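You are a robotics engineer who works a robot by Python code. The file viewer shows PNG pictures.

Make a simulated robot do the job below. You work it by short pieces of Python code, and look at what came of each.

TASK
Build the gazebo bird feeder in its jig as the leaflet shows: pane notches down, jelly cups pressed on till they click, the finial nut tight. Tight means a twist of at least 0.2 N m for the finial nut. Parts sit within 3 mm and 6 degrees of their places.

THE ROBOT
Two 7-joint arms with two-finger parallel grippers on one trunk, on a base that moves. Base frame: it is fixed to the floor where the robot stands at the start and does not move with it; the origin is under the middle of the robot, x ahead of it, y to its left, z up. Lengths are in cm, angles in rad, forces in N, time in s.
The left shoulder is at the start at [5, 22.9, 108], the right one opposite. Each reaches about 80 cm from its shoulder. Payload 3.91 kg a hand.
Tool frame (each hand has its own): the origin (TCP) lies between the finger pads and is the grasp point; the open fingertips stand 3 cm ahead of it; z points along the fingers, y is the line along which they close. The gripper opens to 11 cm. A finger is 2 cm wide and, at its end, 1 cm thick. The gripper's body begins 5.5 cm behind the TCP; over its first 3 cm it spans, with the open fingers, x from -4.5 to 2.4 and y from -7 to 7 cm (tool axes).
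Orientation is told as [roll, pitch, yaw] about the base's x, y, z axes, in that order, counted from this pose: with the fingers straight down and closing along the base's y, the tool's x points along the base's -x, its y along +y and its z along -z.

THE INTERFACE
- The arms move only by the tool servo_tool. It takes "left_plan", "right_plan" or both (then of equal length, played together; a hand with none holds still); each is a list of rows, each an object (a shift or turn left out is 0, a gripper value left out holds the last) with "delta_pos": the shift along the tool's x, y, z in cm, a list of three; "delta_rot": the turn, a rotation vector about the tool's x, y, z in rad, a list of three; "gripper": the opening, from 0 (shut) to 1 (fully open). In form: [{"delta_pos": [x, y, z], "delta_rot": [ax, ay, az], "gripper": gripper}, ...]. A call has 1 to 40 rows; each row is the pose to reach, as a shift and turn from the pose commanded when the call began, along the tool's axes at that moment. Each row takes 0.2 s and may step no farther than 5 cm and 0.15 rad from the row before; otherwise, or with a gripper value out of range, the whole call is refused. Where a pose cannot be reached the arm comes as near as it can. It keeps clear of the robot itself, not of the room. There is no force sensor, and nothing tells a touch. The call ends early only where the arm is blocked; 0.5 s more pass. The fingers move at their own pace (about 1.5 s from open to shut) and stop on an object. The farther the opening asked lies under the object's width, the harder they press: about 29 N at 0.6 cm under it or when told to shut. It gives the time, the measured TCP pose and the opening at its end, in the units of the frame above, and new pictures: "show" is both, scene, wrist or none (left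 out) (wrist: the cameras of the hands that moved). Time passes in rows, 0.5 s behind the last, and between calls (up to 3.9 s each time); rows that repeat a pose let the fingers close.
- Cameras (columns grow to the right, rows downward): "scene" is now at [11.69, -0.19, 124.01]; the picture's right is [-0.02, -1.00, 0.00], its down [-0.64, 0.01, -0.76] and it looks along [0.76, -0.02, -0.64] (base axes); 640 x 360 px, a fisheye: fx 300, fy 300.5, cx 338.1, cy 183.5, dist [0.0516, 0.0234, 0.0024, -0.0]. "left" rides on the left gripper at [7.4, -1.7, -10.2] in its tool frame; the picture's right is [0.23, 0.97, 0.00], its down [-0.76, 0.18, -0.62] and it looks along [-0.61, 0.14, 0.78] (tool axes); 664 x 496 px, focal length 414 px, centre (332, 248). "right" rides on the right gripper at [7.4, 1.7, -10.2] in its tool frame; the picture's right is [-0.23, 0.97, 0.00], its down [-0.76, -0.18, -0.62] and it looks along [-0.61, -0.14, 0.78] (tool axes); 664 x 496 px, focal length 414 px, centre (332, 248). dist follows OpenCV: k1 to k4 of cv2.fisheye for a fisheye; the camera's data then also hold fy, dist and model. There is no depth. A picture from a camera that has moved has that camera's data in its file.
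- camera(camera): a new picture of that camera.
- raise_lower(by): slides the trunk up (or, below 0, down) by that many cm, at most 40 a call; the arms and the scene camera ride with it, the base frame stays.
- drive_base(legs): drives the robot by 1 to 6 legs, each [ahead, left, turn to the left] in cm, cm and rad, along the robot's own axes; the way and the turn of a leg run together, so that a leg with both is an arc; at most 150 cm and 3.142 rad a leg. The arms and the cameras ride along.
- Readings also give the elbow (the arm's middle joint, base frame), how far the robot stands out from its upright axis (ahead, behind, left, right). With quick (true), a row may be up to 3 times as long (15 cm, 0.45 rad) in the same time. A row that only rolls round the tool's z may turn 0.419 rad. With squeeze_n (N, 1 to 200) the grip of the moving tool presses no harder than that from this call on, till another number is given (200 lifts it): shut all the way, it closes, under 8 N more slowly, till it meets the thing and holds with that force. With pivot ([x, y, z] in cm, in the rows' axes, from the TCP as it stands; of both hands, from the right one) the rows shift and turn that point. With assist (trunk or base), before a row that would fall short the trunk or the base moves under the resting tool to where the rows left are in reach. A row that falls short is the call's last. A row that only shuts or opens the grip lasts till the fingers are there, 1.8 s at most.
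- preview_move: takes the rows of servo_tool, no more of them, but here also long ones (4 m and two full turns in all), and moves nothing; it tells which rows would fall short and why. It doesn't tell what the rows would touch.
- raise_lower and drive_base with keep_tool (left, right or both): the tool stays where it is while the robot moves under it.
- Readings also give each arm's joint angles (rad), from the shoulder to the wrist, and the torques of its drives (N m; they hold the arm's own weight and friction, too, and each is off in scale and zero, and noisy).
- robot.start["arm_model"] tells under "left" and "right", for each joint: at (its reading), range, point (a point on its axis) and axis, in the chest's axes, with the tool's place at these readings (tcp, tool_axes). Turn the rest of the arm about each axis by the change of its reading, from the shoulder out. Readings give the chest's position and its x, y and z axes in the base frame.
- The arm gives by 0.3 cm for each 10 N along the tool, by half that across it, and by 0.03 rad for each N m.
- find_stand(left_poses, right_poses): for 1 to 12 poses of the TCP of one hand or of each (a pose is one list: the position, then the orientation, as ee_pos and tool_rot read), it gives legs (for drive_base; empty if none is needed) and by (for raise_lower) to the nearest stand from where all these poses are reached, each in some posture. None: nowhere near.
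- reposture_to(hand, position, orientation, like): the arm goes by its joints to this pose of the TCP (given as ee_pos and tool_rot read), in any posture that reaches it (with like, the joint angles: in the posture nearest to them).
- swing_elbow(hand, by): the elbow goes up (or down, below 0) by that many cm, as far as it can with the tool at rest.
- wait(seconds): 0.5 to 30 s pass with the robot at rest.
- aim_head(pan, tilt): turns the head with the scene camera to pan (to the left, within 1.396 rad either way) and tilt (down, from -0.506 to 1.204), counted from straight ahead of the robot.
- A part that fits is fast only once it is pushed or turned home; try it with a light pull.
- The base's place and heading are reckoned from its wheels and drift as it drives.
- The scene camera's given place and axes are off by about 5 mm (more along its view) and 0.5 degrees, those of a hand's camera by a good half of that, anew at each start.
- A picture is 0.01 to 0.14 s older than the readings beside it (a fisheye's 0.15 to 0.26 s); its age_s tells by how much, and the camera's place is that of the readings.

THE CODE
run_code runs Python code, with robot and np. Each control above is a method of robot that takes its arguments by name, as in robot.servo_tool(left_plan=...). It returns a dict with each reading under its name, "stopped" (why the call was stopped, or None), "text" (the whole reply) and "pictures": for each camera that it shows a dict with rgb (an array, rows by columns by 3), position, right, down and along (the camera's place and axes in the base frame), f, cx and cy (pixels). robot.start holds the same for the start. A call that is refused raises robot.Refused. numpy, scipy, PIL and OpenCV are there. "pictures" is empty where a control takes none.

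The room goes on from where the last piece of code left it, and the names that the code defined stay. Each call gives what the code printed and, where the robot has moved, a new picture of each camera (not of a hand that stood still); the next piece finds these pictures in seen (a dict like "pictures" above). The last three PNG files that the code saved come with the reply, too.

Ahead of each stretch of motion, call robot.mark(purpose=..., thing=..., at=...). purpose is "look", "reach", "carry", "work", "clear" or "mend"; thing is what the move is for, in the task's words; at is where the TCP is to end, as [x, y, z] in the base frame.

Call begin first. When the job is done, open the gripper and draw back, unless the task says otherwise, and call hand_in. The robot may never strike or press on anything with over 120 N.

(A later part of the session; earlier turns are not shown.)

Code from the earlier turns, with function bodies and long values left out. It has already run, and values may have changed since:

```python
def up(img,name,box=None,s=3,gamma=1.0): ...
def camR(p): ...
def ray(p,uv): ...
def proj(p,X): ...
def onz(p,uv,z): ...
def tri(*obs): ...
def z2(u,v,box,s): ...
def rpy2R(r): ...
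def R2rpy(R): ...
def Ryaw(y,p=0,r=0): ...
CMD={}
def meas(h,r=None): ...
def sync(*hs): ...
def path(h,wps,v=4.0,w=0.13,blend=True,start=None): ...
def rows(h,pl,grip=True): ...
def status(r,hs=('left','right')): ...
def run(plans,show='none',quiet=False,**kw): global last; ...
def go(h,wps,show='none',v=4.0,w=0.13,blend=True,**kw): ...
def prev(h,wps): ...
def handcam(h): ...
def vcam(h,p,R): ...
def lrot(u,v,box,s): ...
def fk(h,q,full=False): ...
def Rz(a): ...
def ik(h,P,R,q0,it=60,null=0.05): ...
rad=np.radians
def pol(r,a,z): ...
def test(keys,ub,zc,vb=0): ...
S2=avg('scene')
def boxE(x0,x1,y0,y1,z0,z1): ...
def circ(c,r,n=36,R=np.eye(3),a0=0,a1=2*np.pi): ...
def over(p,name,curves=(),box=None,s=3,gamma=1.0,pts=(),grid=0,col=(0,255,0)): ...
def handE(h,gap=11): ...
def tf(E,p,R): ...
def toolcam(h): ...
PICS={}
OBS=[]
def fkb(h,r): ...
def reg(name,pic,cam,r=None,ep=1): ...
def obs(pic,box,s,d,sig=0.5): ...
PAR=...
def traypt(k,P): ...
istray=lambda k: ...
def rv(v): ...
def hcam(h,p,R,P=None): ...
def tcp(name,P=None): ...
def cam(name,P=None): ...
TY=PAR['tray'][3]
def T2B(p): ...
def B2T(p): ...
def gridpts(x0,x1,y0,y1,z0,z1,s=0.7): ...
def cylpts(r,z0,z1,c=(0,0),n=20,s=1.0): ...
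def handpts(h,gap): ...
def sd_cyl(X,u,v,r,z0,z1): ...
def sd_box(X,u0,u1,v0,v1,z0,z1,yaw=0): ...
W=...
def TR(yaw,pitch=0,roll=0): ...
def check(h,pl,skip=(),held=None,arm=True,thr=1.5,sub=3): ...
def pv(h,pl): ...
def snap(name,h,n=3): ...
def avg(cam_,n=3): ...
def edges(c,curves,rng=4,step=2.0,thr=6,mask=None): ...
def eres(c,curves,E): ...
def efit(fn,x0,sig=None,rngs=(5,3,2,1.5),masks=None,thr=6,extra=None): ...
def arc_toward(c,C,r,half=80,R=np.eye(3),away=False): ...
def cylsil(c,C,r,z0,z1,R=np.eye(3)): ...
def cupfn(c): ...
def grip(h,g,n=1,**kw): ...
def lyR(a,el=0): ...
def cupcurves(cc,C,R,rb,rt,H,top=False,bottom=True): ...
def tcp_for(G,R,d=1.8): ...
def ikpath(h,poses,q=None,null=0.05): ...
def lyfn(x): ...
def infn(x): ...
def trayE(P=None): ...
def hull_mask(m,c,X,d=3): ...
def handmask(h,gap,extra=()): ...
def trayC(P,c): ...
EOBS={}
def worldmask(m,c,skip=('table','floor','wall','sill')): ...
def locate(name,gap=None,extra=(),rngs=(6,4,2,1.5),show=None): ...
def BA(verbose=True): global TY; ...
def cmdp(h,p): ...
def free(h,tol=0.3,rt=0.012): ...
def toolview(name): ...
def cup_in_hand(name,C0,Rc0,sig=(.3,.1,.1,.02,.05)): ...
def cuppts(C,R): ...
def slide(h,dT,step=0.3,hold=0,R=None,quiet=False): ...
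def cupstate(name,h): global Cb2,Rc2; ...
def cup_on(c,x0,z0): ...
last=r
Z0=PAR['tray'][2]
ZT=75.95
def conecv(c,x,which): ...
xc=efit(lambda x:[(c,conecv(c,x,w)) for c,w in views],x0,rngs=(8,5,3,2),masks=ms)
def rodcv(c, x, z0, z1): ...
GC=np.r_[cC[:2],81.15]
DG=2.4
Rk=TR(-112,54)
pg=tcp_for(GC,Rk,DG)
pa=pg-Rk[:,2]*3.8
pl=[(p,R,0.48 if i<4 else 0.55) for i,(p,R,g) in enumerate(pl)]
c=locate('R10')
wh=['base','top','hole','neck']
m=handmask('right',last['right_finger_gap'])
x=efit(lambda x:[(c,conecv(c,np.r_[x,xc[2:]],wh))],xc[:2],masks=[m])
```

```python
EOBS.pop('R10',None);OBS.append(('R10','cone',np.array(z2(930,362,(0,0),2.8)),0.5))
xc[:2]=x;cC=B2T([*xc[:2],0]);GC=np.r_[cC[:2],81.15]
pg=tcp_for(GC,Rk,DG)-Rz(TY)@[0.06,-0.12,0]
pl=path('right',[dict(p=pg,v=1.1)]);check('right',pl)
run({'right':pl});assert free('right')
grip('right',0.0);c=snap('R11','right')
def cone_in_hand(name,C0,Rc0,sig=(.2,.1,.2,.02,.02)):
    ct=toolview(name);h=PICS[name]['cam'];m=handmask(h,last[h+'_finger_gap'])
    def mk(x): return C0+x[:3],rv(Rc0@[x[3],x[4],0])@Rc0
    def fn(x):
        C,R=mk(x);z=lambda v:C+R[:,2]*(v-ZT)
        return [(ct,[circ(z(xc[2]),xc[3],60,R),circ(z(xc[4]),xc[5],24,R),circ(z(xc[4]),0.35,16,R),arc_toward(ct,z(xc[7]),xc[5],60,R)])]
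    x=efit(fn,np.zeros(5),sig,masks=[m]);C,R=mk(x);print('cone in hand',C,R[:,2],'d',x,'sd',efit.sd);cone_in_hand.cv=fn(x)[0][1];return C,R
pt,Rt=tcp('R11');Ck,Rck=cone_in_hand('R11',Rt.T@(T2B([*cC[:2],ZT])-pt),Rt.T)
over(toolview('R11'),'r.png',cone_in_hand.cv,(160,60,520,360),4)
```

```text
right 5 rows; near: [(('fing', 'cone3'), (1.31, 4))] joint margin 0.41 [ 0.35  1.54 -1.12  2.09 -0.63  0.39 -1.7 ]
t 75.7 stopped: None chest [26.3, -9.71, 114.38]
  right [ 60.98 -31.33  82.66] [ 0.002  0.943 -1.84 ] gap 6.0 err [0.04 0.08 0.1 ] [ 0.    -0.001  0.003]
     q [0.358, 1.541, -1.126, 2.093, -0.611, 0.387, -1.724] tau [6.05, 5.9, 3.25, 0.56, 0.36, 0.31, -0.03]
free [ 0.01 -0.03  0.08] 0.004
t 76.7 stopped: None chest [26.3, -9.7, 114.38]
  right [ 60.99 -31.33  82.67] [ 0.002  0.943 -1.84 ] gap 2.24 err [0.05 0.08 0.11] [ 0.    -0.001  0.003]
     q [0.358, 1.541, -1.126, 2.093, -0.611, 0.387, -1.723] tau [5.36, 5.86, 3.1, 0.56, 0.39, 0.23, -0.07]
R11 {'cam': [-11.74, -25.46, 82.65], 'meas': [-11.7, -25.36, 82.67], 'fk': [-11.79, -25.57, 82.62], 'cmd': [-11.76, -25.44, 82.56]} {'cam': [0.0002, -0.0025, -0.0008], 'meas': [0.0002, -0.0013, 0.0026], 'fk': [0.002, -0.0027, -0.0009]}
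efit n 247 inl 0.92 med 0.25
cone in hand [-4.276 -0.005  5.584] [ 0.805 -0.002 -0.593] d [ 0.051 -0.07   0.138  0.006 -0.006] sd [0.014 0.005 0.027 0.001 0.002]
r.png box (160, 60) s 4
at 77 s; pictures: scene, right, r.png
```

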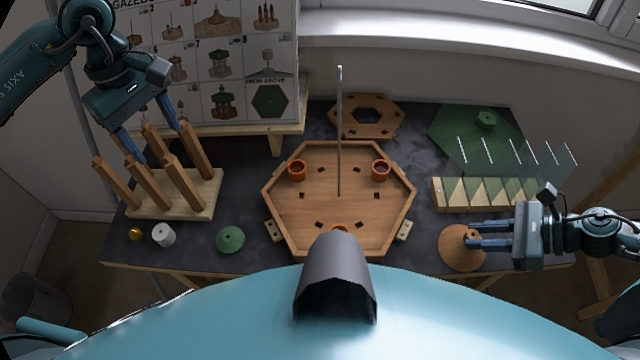

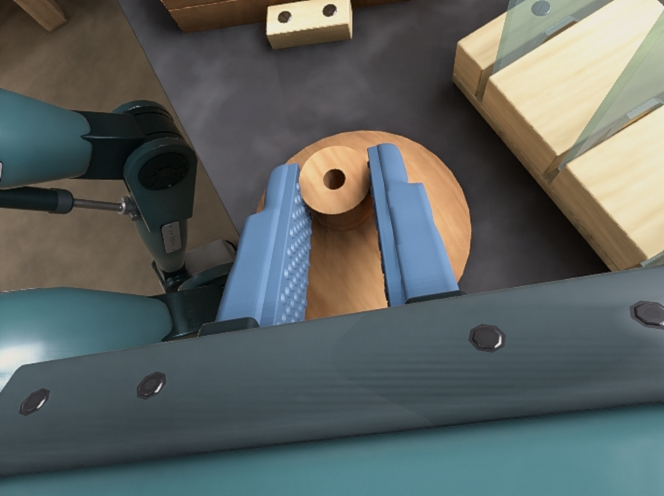

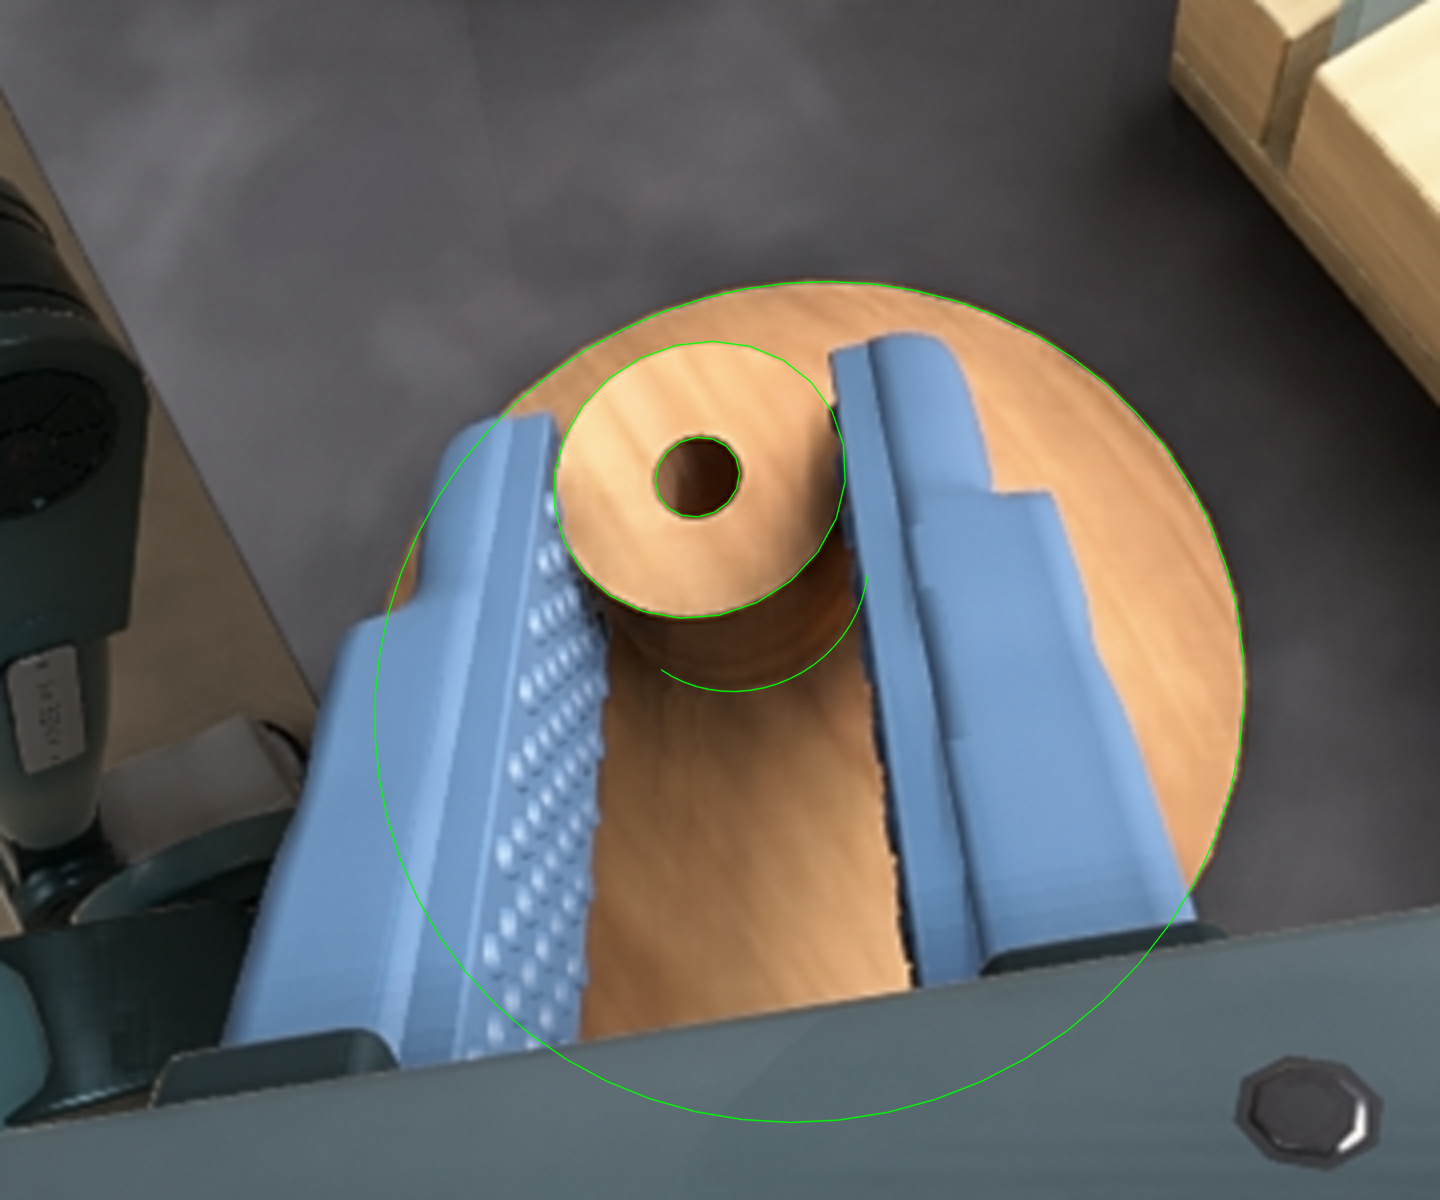

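```python
for k in('cone','cone2','cone3','coneneck'): del W[k]
def conepts(C,R): return np.concatenate([circ(C+R[:,2]*z,r,24,R) for z,r in((0,5),(0.35,5),(2,3.2),(4,1.2),(6,1.2))])
heldk=conepts(Ck,Rck);hd=np.array([np.cos(rad(68)),np.sin(rad(68)),0]);ZR=PAR['tray'][2]+PAR['dim'][6];print(ZR)
p1=T2B(np.array([0,0,ZR+1.3])-7.5*hd)-Rk@Ck
pl=path('right',[dict(p=CMD['right'][0]+[0,0,5],v=2),dict(p=p1+Rz(TY)@(-5*hd)-[0,0,4]),dict(p=p1,v=2.5)]);check('right',pl,held=heldk,thr=2.5);pv('right',pl)
robot.mark(purpose='carry',thing='cone',at=(T2B([0,0,Z0])-Rk@Ck).round(1).tolist())
run({'right':pl});print(last['right_elbow']);snap('R12','right');c=locate('R12',extra=[heldk]);Ck2,Rck2=cone_in_hand('R12',Ck,Rck)
S5=avg('scene');reg('S5',S5,'scene')
over(c,'r.png',trayC(PAR,c)+tf(cone_in_hand.cv,*tcp('R12'))+[circ(traypt('rodtop',PAR),0.25)],(0,0,664,360),2.8)
```

```text
106.93039232164355
right 13 rows; near: [(('held', 'table'), (0.32, 0)), (('held', 'pane0'), (1.17, 5))] joint margin 0.15 [ 1.23  0.88 -0.72  2.18 -1.47  1.23  0.07]
every row is in reach
t 79.8 stopped: None chest [26.3, -9.71, 114.38]
  right [ 67.22 -13.82 114.99] [ 0.004  0.943 -1.84 ] gap 2.24 err [-0.03  0.16  0.02] [-0.    -0.002  0.001]
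     q [1.208, 0.866, -0.682, 2.19, -1.482, 1.257, 0.075] tau [11.22, 1.55, 4.07, -1.34, -0.11, -1.2, -0.11]
[56.6, -51.85, 108.13]
R12 {'cam': [-3.58, -8.8, 114.93], 'meas': [-3.57, -8.65, 114.99], 'fk': [-3.68, -8.92, 115.03], 'cmd': [-3.56, -8.81, 114.97]} {'cam': [-0.0003, -0.0008, -0.001], 'meas': [-0.0001, -0.0024, 0.001], 'fk': [-0.0008, -0.0029, -0.001]}
efit n 175 inl 0.99 med 0.16
R12 e [-0.035  0.092 -0.007  0.     0.    -0.   ] sd [0.046 0.054 0.067] tcp [ -3.64  -8.69 114.98] off cmd [-0.08  0.12  0.01] [-0.    -0.002 -0.   ]
efit n 253 inl 0.86 med 0.28
cone in hand [-4.268 -0.002  5.614] [ 0.805 -0.003 -0.594] d [ 0.008  0.003  0.031  0.001 -0.001] sd [0.014 0.005 0.027 0.001 0.002]
r.png box (0, 0) s 2.8
at 80 s; pictures: scene, right, r.png
```

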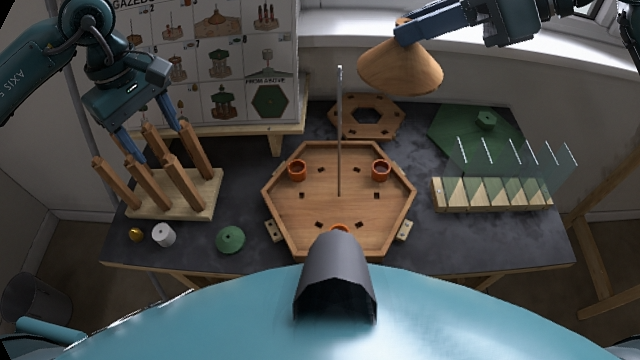

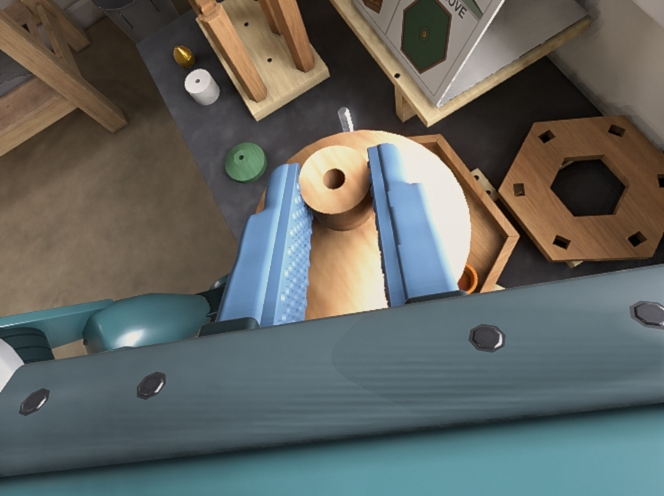

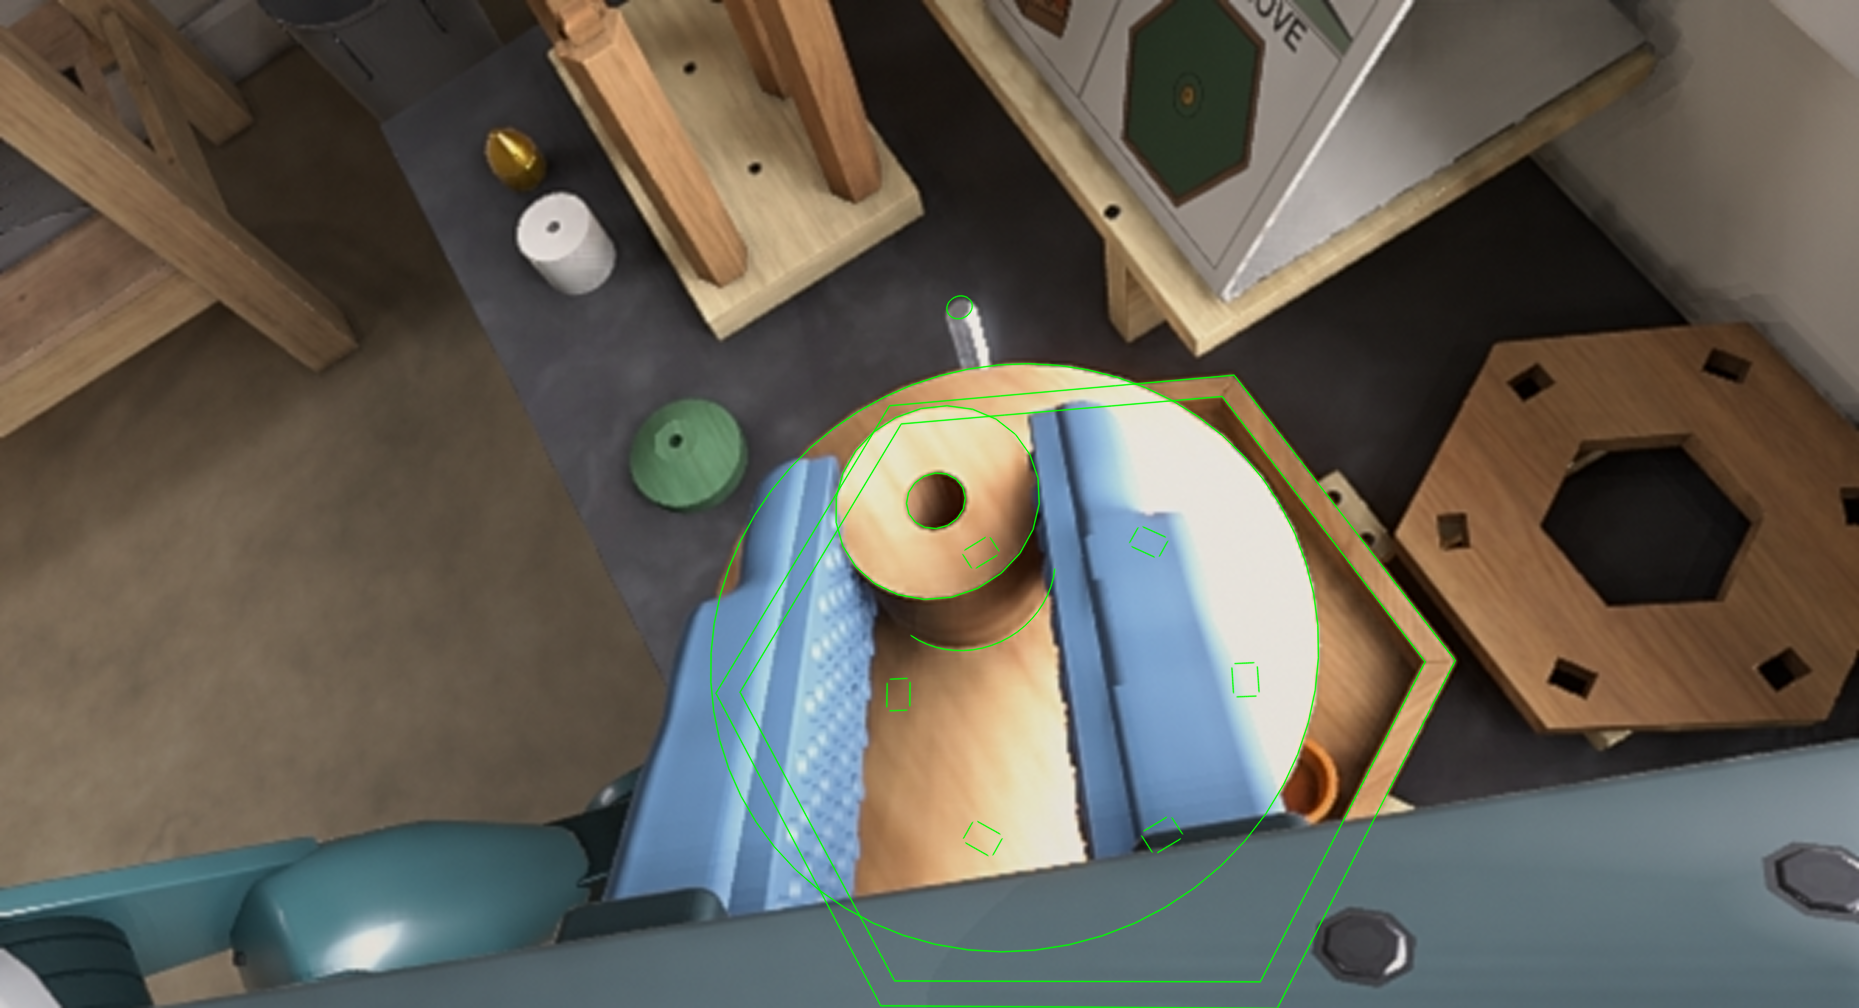

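```python
s=cam('S5');pt,Rt=tcp('R12')
over(c,'r.png',[circ(traypt('rodtop',PAR),0.25)]+rodcv(c,[0,0,0,0,0.25],26,29.2),(320,95,370,140),18,grid=5)
over(s,'a.png',[circ(traypt('rodtop',PAR),0.25)]+rodcv(s,[0,0,0,0,0.25],20,29.2)+tf(cone_in_hand.cv,pt,Rt)[:2],(320,10,460,110),10,0.8,grid=5)
print(s['position'],S2['position'])
```

```text
r.png box (320, 95) s 18
a.png box (320, 10) s 10
[ 37.558  -8.348 127.709] [ 36.71  -8.35 128.01]
at 80 s; pictures: r.png, a.png
```

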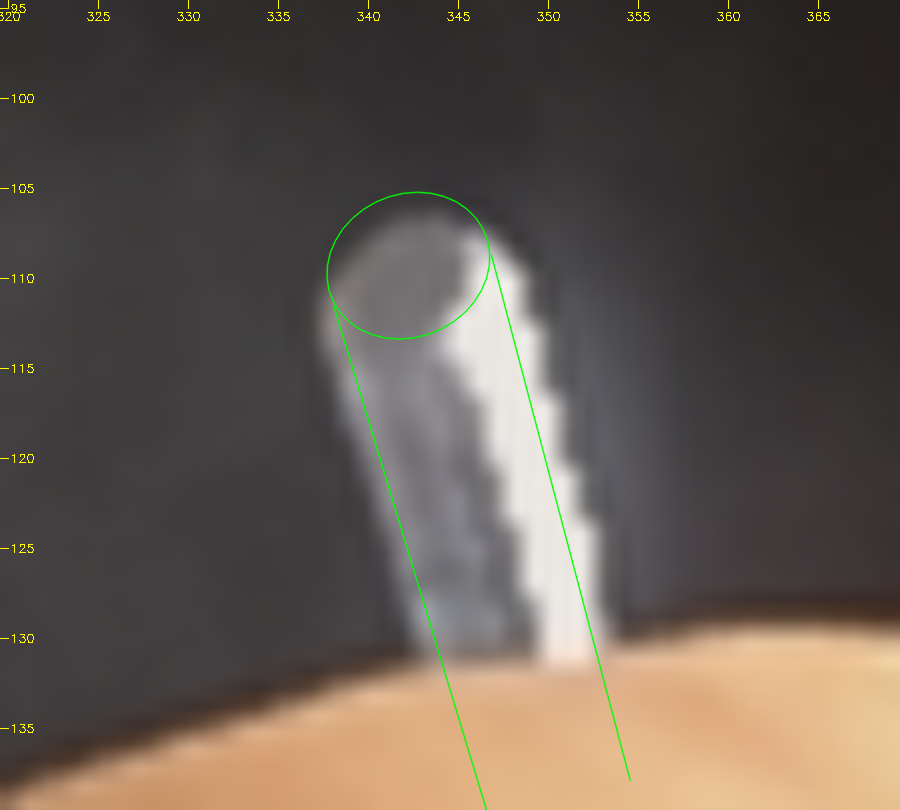

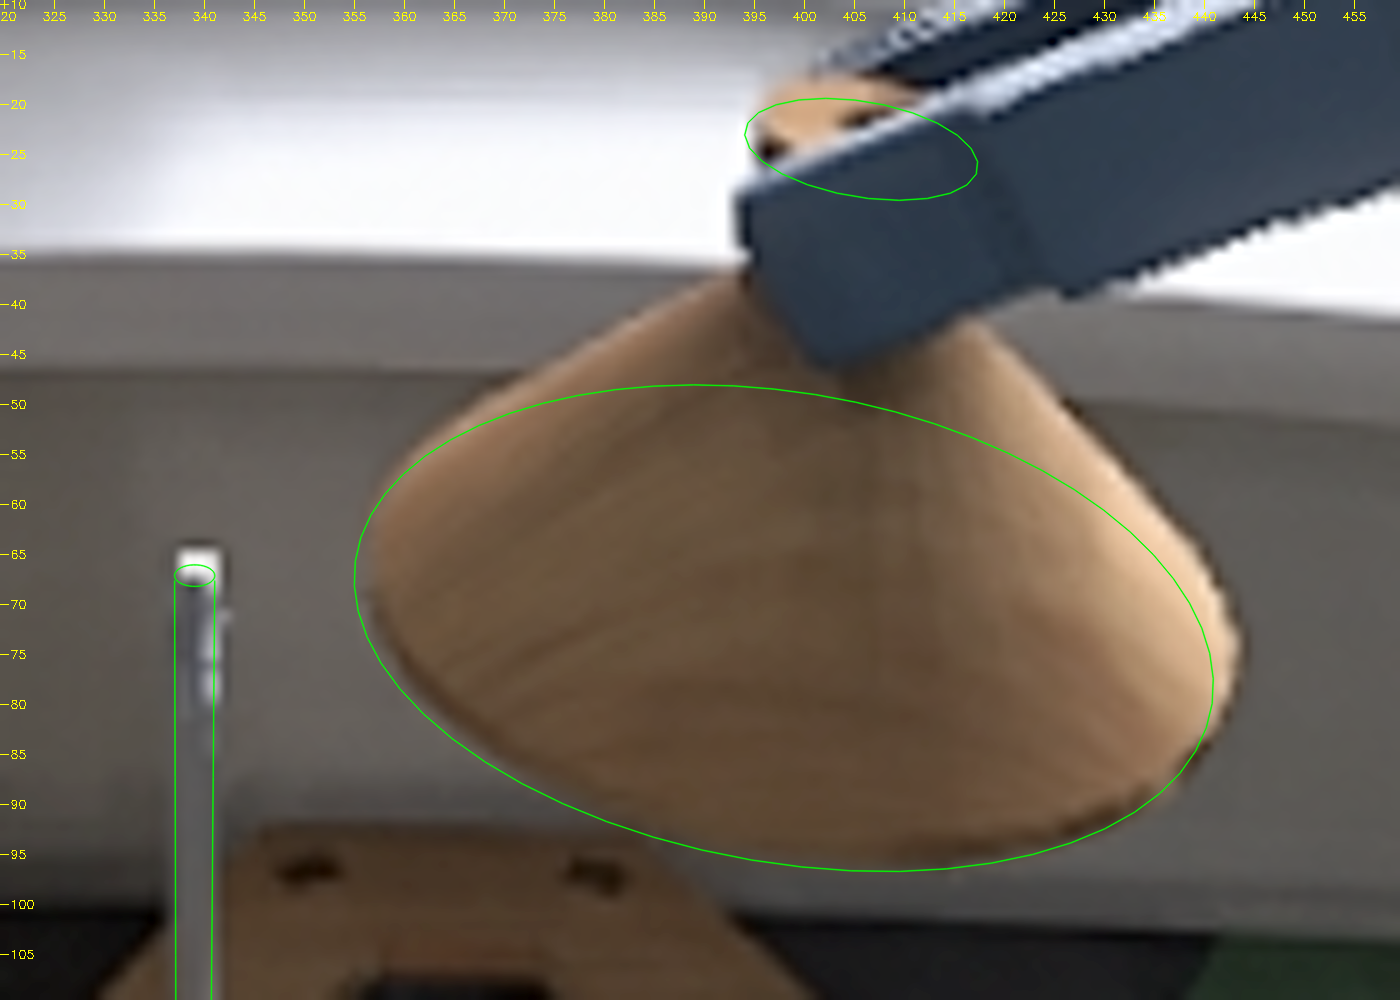

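```python
tip=onz(c,(342.7,110.0),ZR);cur=pt+Rt@Ck2;print(B2T(tip),B2T(cur),Rt@Rck2[:,2])
d=tip-cur;d[2]=-0.55
pl=path('right',[dict(p=CMD['right'][0]+d*[0.9,0.9,0],v=2.2),dict(p=CMD['right'][0]+d,v=0.7)])
run({'right':pl});snap('R13','right');c=locate('R13',extra=[heldk]);pt,Rt=tcp('R13');print('cone',B2T(pt+Rt@Ck2))
def scene(name):
    S=avg('scene');reg(name,S,'scene');return cam(name)
def scene_fix(s,m=None):
    def mk(e):
        c=dict(s);A=rv(e[3:])@camR(s);c.update(position=s['position']+e[:3],right=A[0],down=A[1],along=A[2]);return c
    mm=np.zeros((360,640),np.uint8);mm[228:,290:385]=1;mm[255:]=1
    if m is not None: mm|=m
    e=efit(lambda e:[(mk(e),trayC(PAR,mk(e)))],np.zeros(6),[.12]*3+[.001]*3,(2.5,1.5,1),[mm]);print('scene fix',e);return mk(e)
s=scene_fix(scene('S6'))
def conesc(x):
    C=pt+Rt@Ck2+Rz(TY)@[x[0],x[1],x[2]]
    return [arc_toward(s,C,5,95),arc_toward(s,C+[0,0,.35],5,110)]
xs=efit(lambda x:[(s,conesc(x)[:1])],[0,0,0],[.3,1,.1],(4,2,1.5));print('cone seen',B2T(pt+Rt@Ck2)+xs)
xr=efit(lambda x:[(s,rodcv(s,[0,x[0],0,x[1],x[2]],2,24))],[0,0,0.25],[.3,.002,.1],(2,1.5,1),thr=3);print('rod v,slope,r',xr,'at top',xr[0]+29.2*xr[1])
over(s,'a.png',conesc(xs)+rodcv(s,[0,xr[0],0,xr[1],xr[2]],2,24),(280,10,400,130),9,0.8,grid=5)
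```

```text
[  0.     -0.057 106.93 ] [ -2.862  -6.806 108.226] [-0.006 -0.006  1.   ]
t 81.2 stopped: None chest [26.3, -9.7, 114.38]
  right [ 69.28  -7.02 114.41] [ 0.004  0.943 -1.84 ] gap 2.24 err [-0.07 -0.06 -0.01] [-0.    -0.002  0.001]
     q [1.281, 0.641, -0.826, 2.072, -1.663, 1.244, 0.154] tau [13.04, 0.4, 3.99, -0.84, -0.27, -1.2, 0.02]
R13 {'cam': [-0.74, -2.31, 114.37], 'meas': [-0.77, -2.12, 114.41], 'fk': [-0.84, -2.26, 114.36], 'cmd': [-0.69, -2.07, 114.42]} {'cam': [0.0002, -0.0011, 0.0003], 'meas': [-0.0001, -0.0024, 0.001], 'fk': [0.0011, -0.0022, 0.0]}
efit n 68 inl 0.99 med 0.16
R13 e [ 0.014  0.002 -0.018  0.     0.    -0.   ] sd [0.047 0.1   0.103] tcp [ -0.77  -2.23 114.36] off cmd [-0.08 -0.16 -0.06] [ 0.    -0.002  0.   ]
cone [ -0.     -0.342 107.613]
efit n 355 inl 0.97 med 0.12
scene fix [-0.047 -0.006 -0.225  0.    -0.    -0.001]
efit n 47 inl 0.81 med 0.13
cone seen [  0.096  -0.493 107.772]
efit n 89 inl 0.79 med 0.32
rod v,slope,r [ 0.041 -0.006  0.266] at top -0.1382914285434593
a.png box (280, 10) s 9
at 81 s; pictures: scene, right, a.png
```

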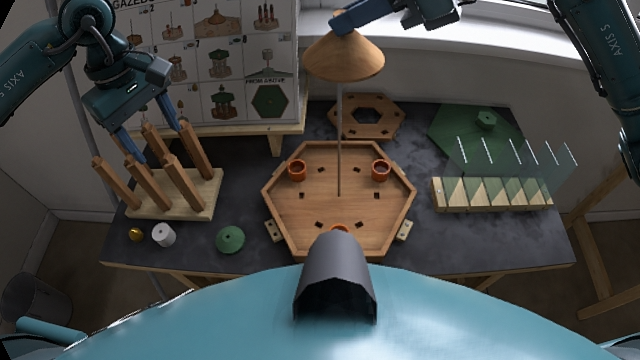

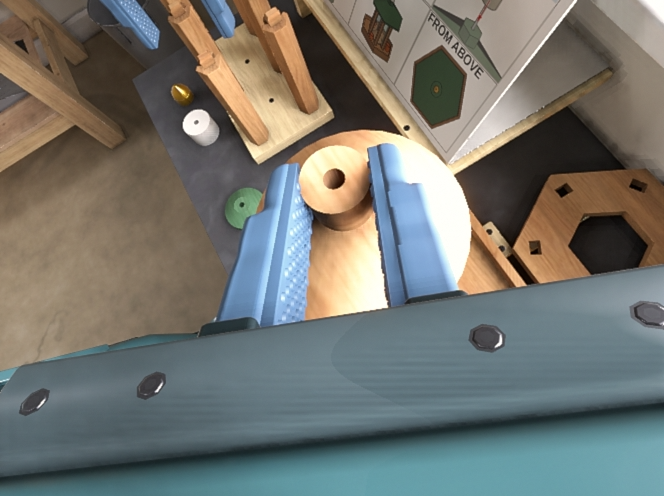

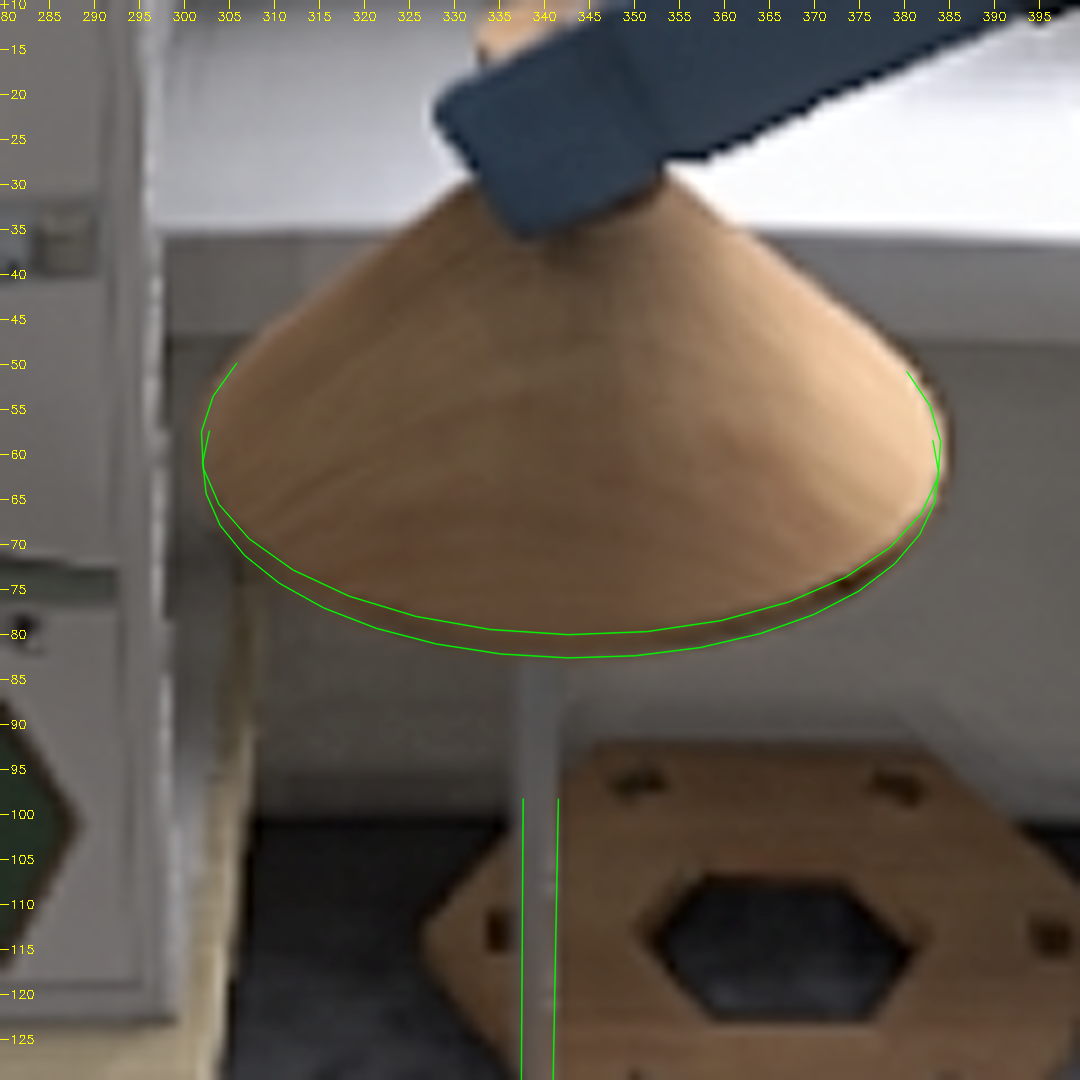

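```python
slide('right',[0.08,0.40,-0.15],0.25);snap('R14','right');c=locate('R14',extra=[heldk]);pt,Rt=tcp('R14');print('cone',B2T(pt+Rt@Ck2))
s=scene_fix(scene('S7'))
xs=efit(lambda x:[(s,conesc(x)[:1])],[0,0,0],[.3,1,.1],(4,2,1.5));print('cone seen',B2T(pt+Rt@Ck2)+xs,proj(s,pt+Rt@Ck2+Rz(TY)@xs))
over(s,'a.png',conesc(xs)+rodcv(s,[0,xr[0],0,xr[1],xr[2]],2,24),(280,10,400,130),9,0.8,grid=5)
```

```text
t 81.9 stopped: None chest [26.3, -9.71, 114.38]
  right [ 69.43  -6.53 114.27] [ 0.004  0.943 -1.842] gap 2.24 err [ 0.04  0.03 -0.  ] [-0.    -0.002 -0.001]
     q [1.283, 0.63, -0.834, 2.065, -1.672, 1.243, 0.157] tau [14.25, 0.17, 3.96, -0.91, -0.32, -1.03, 0.0]
R14 {'cam': [-0.53, -1.86, 114.17], 'meas': [-0.57, -1.64, 114.27], 'fk': [-0.7, -1.92, 114.23], 'cmd': [-0.61, -1.67, 114.27]} {'cam': [-0.0004, -0.0024, -0.0005], 'meas': [-0.0001, -0.0024, -0.001], 'fk': [-0.0005, -0.0011, -0.0001]}
efit n 67 inl 1.00 med 0.13
R14 e [-0.033 -0.003 -0.033 -0.     0.    -0.   ] sd [0.053 0.1   0.123] tcp [ -0.64  -1.81 114.19] off cmd [-0.02 -0.14 -0.08] [-0.    -0.002 -0.001]
cone [  0.136   0.076 107.437]
efit n 358 inl 0.97 med 0.11
scene fix [-0.048  0.009 -0.234  0.    -0.    -0.   ]
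efit n 42 inl 0.79 med 0.25
cone seen [  0.228   0.01  107.514] [338.856  60.292]
a.png box (280, 10) s 9
at 82 s; pictures: scene, right, a.png
```

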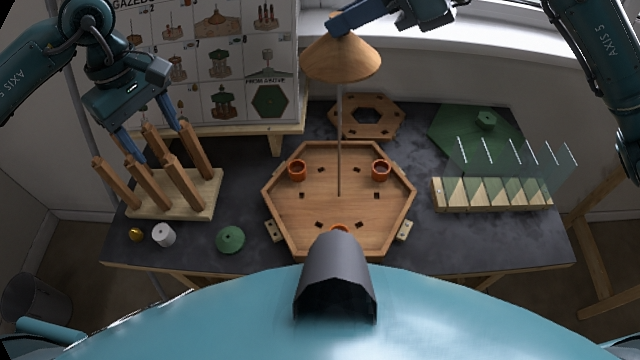

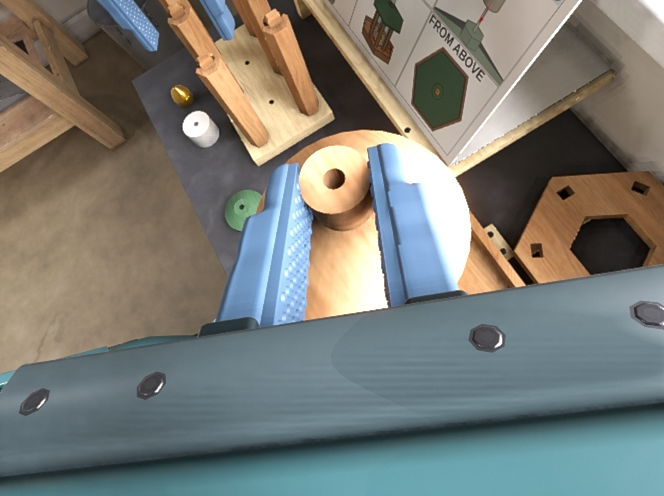

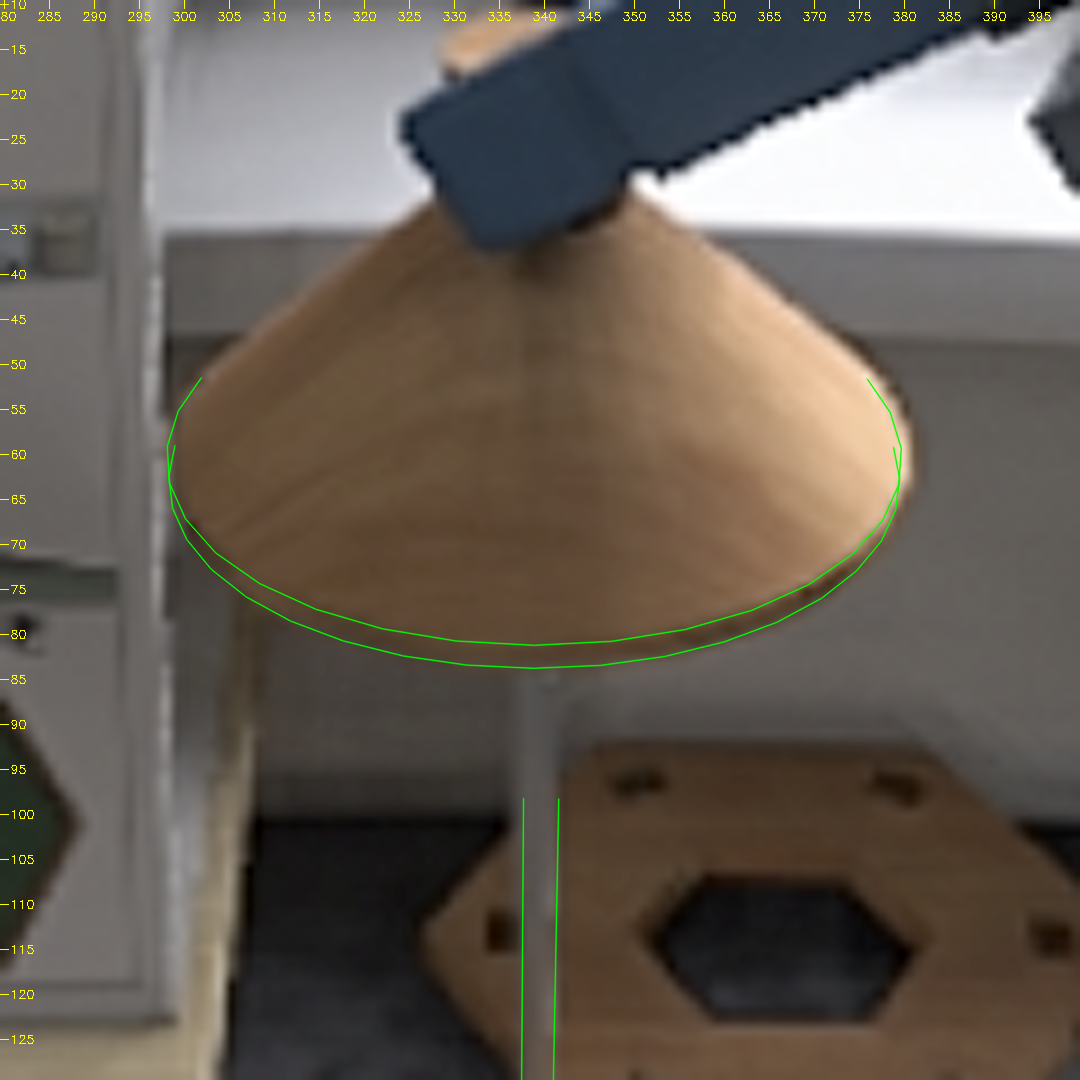

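```python
slide('right',[-0.05,-0.02,-1.1],0.25);free('right');snap('R15','right');c=locate('R15',extra=[heldk]);Ck3,Rck3=cone_in_hand('R15',Ck2,Rck2,(.3,.1,.3,.1,.1));pt,Rt=tcp('R15');print('cone',B2T(pt+Rt@Ck3),Rt@Rck3[:,2])
for n in('R12','R13','R14','R15'):EOBS.pop(n,None)
```

```text
t 83.4 stopped: None chest [26.3, -9.71, 114.38]
  right [ 69.43  -6.5  113.14] [ 0.006  0.943 -1.84 ] gap 2.24 err [ 0.09  0.08 -0.03] [-0.    -0.004 -0.001]
     q [1.257, 0.639, -0.843, 2.079, -1.693, 1.225, 0.152] tau [13.1, 0.64, 3.81, -0.81, -0.16, -1.2, -0.11]
free [ 0.04 -0.07 -0.02] 0.0037
R15 {'cam': [-0.72, -1.7, 113.05], 'meas': [-0.57, -1.61, 113.14], 'fk': [-0.69, -1.91, 113.17], 'cmd': [-0.66, -1.69, 113.17]} {'cam': [0.0008, -0.0025, -0.0014], 'meas': [-0.0004, -0.0035, -0.0007], 'fk': [-0.0002, -0.0034, -0.0015]}
efit n 72 inl 1.00 med 0.16
R15 e [-0.033 -0.003 -0.04  -0.     0.    -0.   ] sd [0.055 0.1   0.135] tcp [ -0.69  -1.74 113.08] off cmd [-0.03 -0.06 -0.09] [ 0.    -0.003 -0.001]
efit n 255 inl 0.86 med 0.29
cone in hand [-4.263 -0.007  5.605] [ 0.805 -0.002 -0.594] d [ 0.005 -0.005 -0.01   0.     0.001] sd [0.015 0.005 0.03  0.001 0.002]
cone [  0.081   0.138 106.338] [-0.007 -0.006  1.   ]
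at 83 s; pictures: scene, right
```

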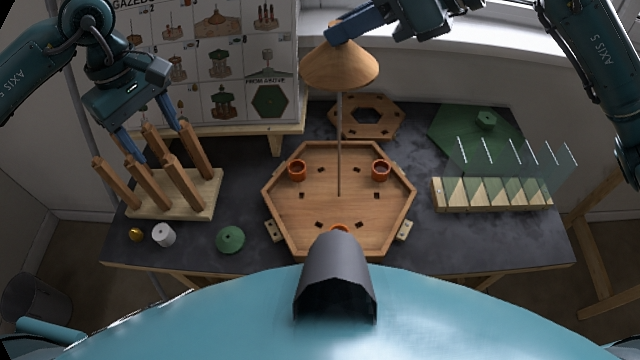

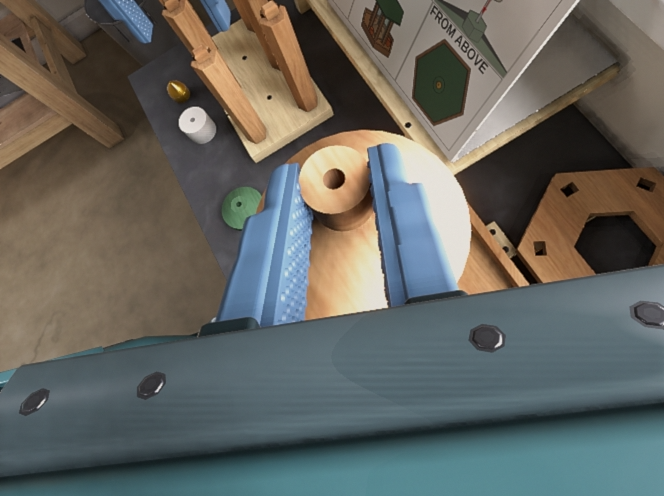

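```python
slide('right',[-0.02,-0.04,-1.2],0.4)
assert free('right',0.25)
slide('right',[0,0,-5.3],0.9);free('right');snap('R16','right');c=locate('R16',extra=[heldk]);EOBS.pop('R16');Ck3,Rck3=cone_in_hand('R16',Ck2,Rck2,(.3,.1,.3,.1,.1));pt,Rt=tcp('R16');print('cone',B2T(pt+Rt@Ck3),Rt@Rck3[:,2])
over(c,'r.png',[circ(traypt('rodtop',PAR),0.25)]+tf(cone_in_hand.cv,pt,Rt),(280,120,400,240),8,grid=5)
```

```text
t 84.4 stopped: None chest [26.3, -9.7, 114.38]
  right [ 69.42  -6.64 111.88] [ 0.006  0.943 -1.84 ] gap 2.24 err [ 0.09 -0.02 -0.09] [-0.    -0.004 -0.001]
     q [1.227, 0.649, -0.852, 2.093, -1.712, 1.206, 0.143] tau [12.96, 0.07, 4.11, -0.81, -0.24, -1.18, -0.1]
free [ 0.03 -0.1  -0.05] 0.0032
t 86.1 stopped: None chest [26.3, -9.71, 114.38]
  right [ 69.35  -6.54 106.67] [ 0.004  0.943 -1.84 ] gap 2.24 err [ 0.02  0.08 -0.  ] [-0.    -0.002  0.001]
     q [1.098, 0.688, -0.901, 2.131, -1.806, 1.114, 0.101] tau [13.53, 0.62, 3.92, -0.54, -0.26, -0.97, 0.03]
free [-0.   -0.08 -0.04] 0.0016
R16 {'cam': [-0.67, -1.84, 106.54], 'meas': [-0.65, -1.65, 106.67], 'fk': [-0.74, -1.96, 106.6], 'cmd': [-0.68, -1.73, 106.67]} {'cam': [0.0009, -0.002, -0.0021], 'meas': [-0.0001, -0.0024, 0.001], 'fk': [-0.0002, -0.0015, -0.0006]}
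efit n 139 inl 1.00 med 0.16
R16 e [ 0.004  0.055 -0.052  0.     0.    -0.001] sd [0.051 0.072 0.148] tcp [ -0.68  -1.76 106.55] off cmd [ 0.01 -0.04 -0.12] [ 0.    -0.002 -0.001]
efit n 249 inl 0.84 med 0.26
cone in hand [-4.275 -0.005  5.625] [ 0.804 -0.004 -0.594] d [-0.007 -0.003  0.01   0.    -0.001] sd [0.014 0.005 0.028 0.001 0.001]
cone [ 0.097  0.131 99.787] [-0.008 -0.007  1.   ]
r.png box (280, 120) s 8
at 86 s; pictures: scene, right, r.png
```

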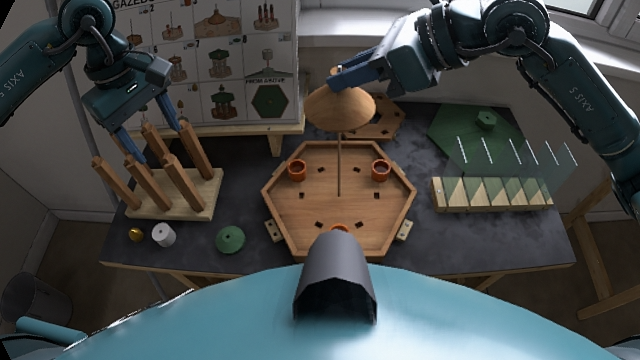

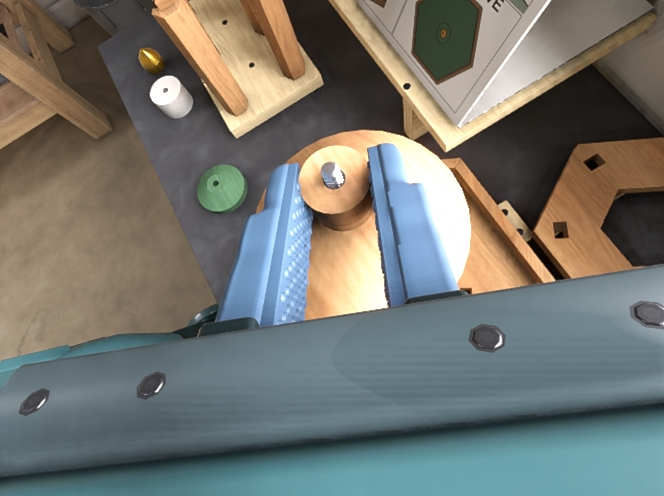

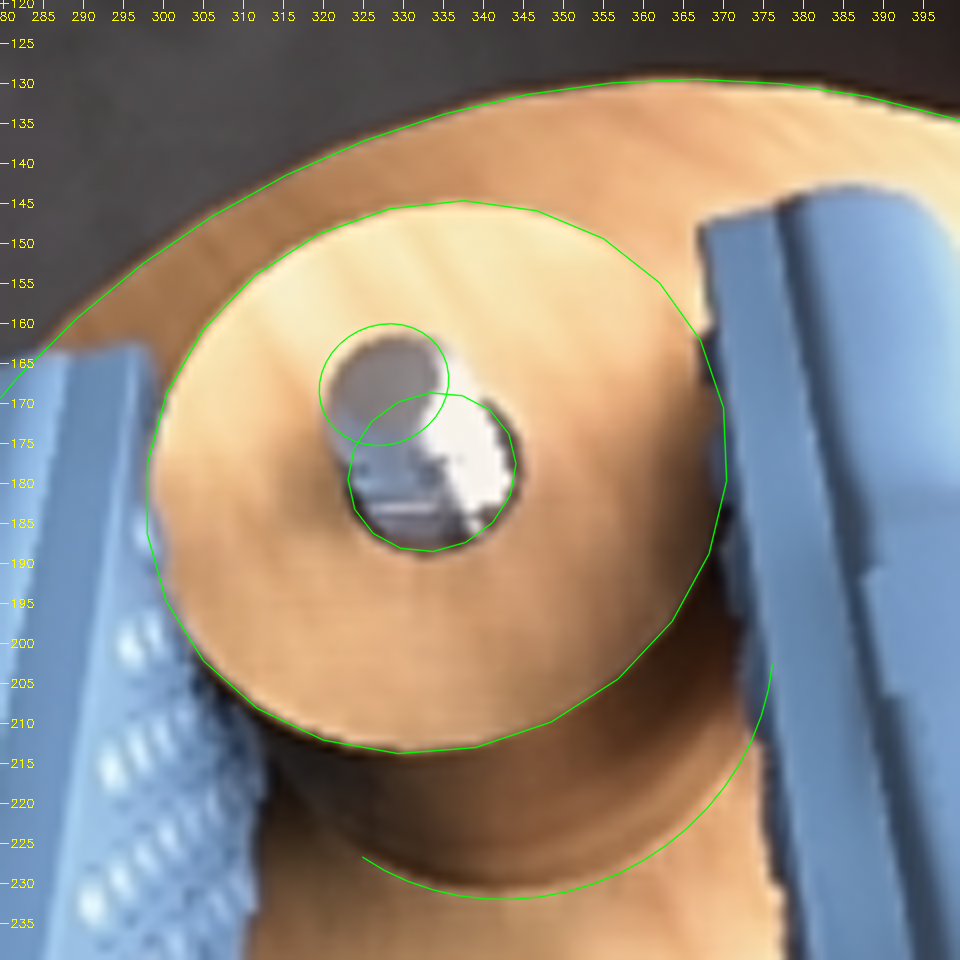

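```python
pl=path('right',[dict(p=CMD['right'][0]+Rz(TY)@[-0.05,-0.06,-21.0],v=2.2)]);check('right',pl,held=heldk,skip=[('held','rod')],thr=2.5)
run({'right':pl});free('right');snap('R17','right');c=locate('R17',extra=[heldk]);EOBS.pop('R17');Ck3,Rck3=cone_in_hand('R17',Ck2,Rck2,(.3,.1,.3,.1,.1));pt,Rt=tcp('R17');print('cone',B2T(pt+Rt@Ck3),Rt@Rck3[:,2],Z0,last['right_elbow'])
```

```text
right 11 rows; near: [(('fing', 'rod'), (0.81, 10)), (('held', 'floor'), (1.2, 10))] joint margin 0.38 [ 0.72  0.72 -1.15  1.96 -2.08  0.68 -0.15]
t 88.6 stopped: None chest [26.34, -9.63, 114.17]
  right [69.34 -6.57 85.65] [ 0.004  0.945 -1.84 ] gap 2.24 err [ 0.06  0.12 -0.02] [ 0.002 -0.003  0.001]
     q [0.693, 0.716, -1.108, 1.969, -2.082, 0.705, -0.169] tau [11.2, 1.53, 3.84, 1.73, 0.16, -1.04, -0.04]
free [ 0.01  0.02 -0.03] 0.0038
R17 {'cam': [-0.81, -1.89, 85.63], 'meas': [-0.67, -1.67, 85.65], 'fk': [-0.78, -1.86, 85.64], 'cmd': [-0.73, -1.79, 85.67]} {'cam': [0.0005, -0.0038, -0.0007], 'meas': [0.0018, -0.0029, 0.001], 'fk': [0.001, -0.0037, -0.0]}
efit n 677 inl 0.97 med 0.13
R17 e [-0.05  -0.005 -0.006  0.002  0.001 -0.001] sd [0.012 0.008 0.004] tcp [-0.8  -1.81 85.64] off cmd [-0.07 -0.02 -0.04] [ 0.003 -0.003 -0.001]
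efit n 221 inl 0.82 med 0.26
cone in hand [-4.29  -0.01   5.638] [ 0.805 -0.003 -0.593] d [-0.022 -0.008  0.024 -0.001 -0.   ] sd [0.016 0.006 0.031 0.001 0.001]
cone [-0.025  0.103 78.859] [-0.007 -0.008  1.   ] 77.6572166639965 [52.32, -48.72, 95.99]
at 89 s; pictures: scene, right
```

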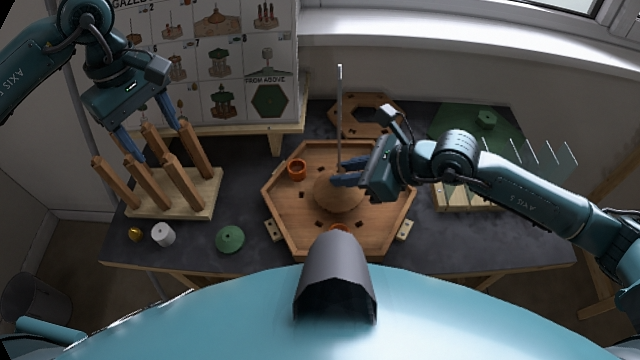

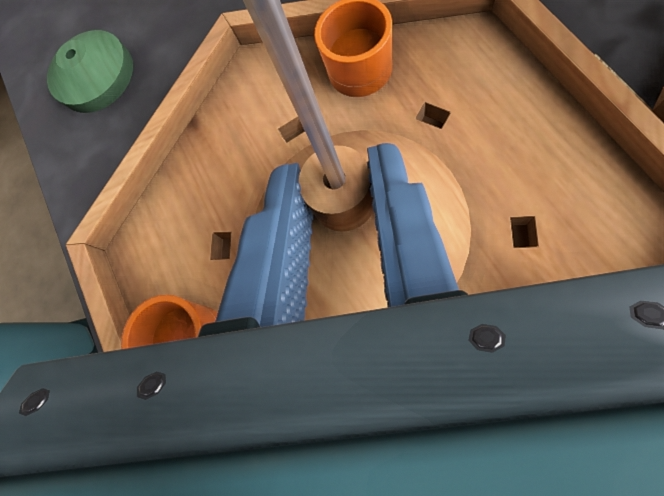

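```python
slide('right',[0.02,-0.08,-1.3],0.35);snap('R18','right');c=locate('R18',extra=[heldk]);pt,Rt=tcp('R18');EOBS.pop('R18');Ck3,Rck3=cone_in_hand('R18',Ck2,Rck2,(.3,.1,.3,.1,.1));print('cone',B2T(pt+Rt@Ck3),Z0)
s=scene_fix(scene('S8'))
E=boxE(-2.45,2.45,-5.4,5.4,-11.5,-5.5)+boxE(-4.5,-2.4,-3,3,-12,-6.5)+boxE(6.2,10.2,-0.1,3.7,-13.4,-9.2)+[circ([0,0,-19],4.5,R=rv([np.pi/2,0,0])),circ([0,0,-14],3.9)]
over(s,'a.png',tf(E,pt,Rt),(310,90,500,230),9,0.7)
```

```text
t 89.9 stopped: None chest [26.34, -9.64, 114.16]
  right [69.33 -6.84 84.22] [ 0.005  0.943 -1.842] gap 2.24 err [ 0.02 -0.08 -0.15] [-0.    -0.003 -0.002]
     q [0.675, 0.714, -1.119, 1.943, -2.079, 0.679, -0.197] tau [11.04, 0.95, 3.9, 2.15, 0.04, -1.01, 0.03]
R18 {'cam': [-0.74, -2.0, 84.25], 'meas': [-0.7, -1.94, 84.22], 'fk': [-0.79, -2.03, 84.28], 'cmd': [-0.71, -1.87, 84.37]} {'cam': [0.0002, -0.0013, -0.0009], 'meas': [-0.0003, -0.003, -0.0018], 'fk': [-0.0009, -0.0006, -0.0001]}
efit n 663 inl 1.00 med 0.12
R18 e [-0.006  0.052  0.074  0.002 -0.001 -0.   ] sd [0.011 0.008 0.004] tcp [-0.75 -1.94 84.33] off cmd [-0.03 -0.07 -0.05] [ 0.002 -0.002 -0.001]
efit n 215 inl 0.82 med 0.31
cone in hand [-4.299 -0.008  5.66 ] [ 0.805 -0.003 -0.593] d [-0.032 -0.006  0.045 -0.001  0.   ] sd [0.016 0.006 0.032 0.001 0.002]
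cone [ 0.032 -0.025 77.525] 77.6572166639965
efit n 318 inl 0.92 med 0.12
scene fix [-0.048  0.007 -0.226  0.    -0.     0.   ]
a.png box (310, 90) s 9
at 90 s; pictures: scene, right, a.png
```

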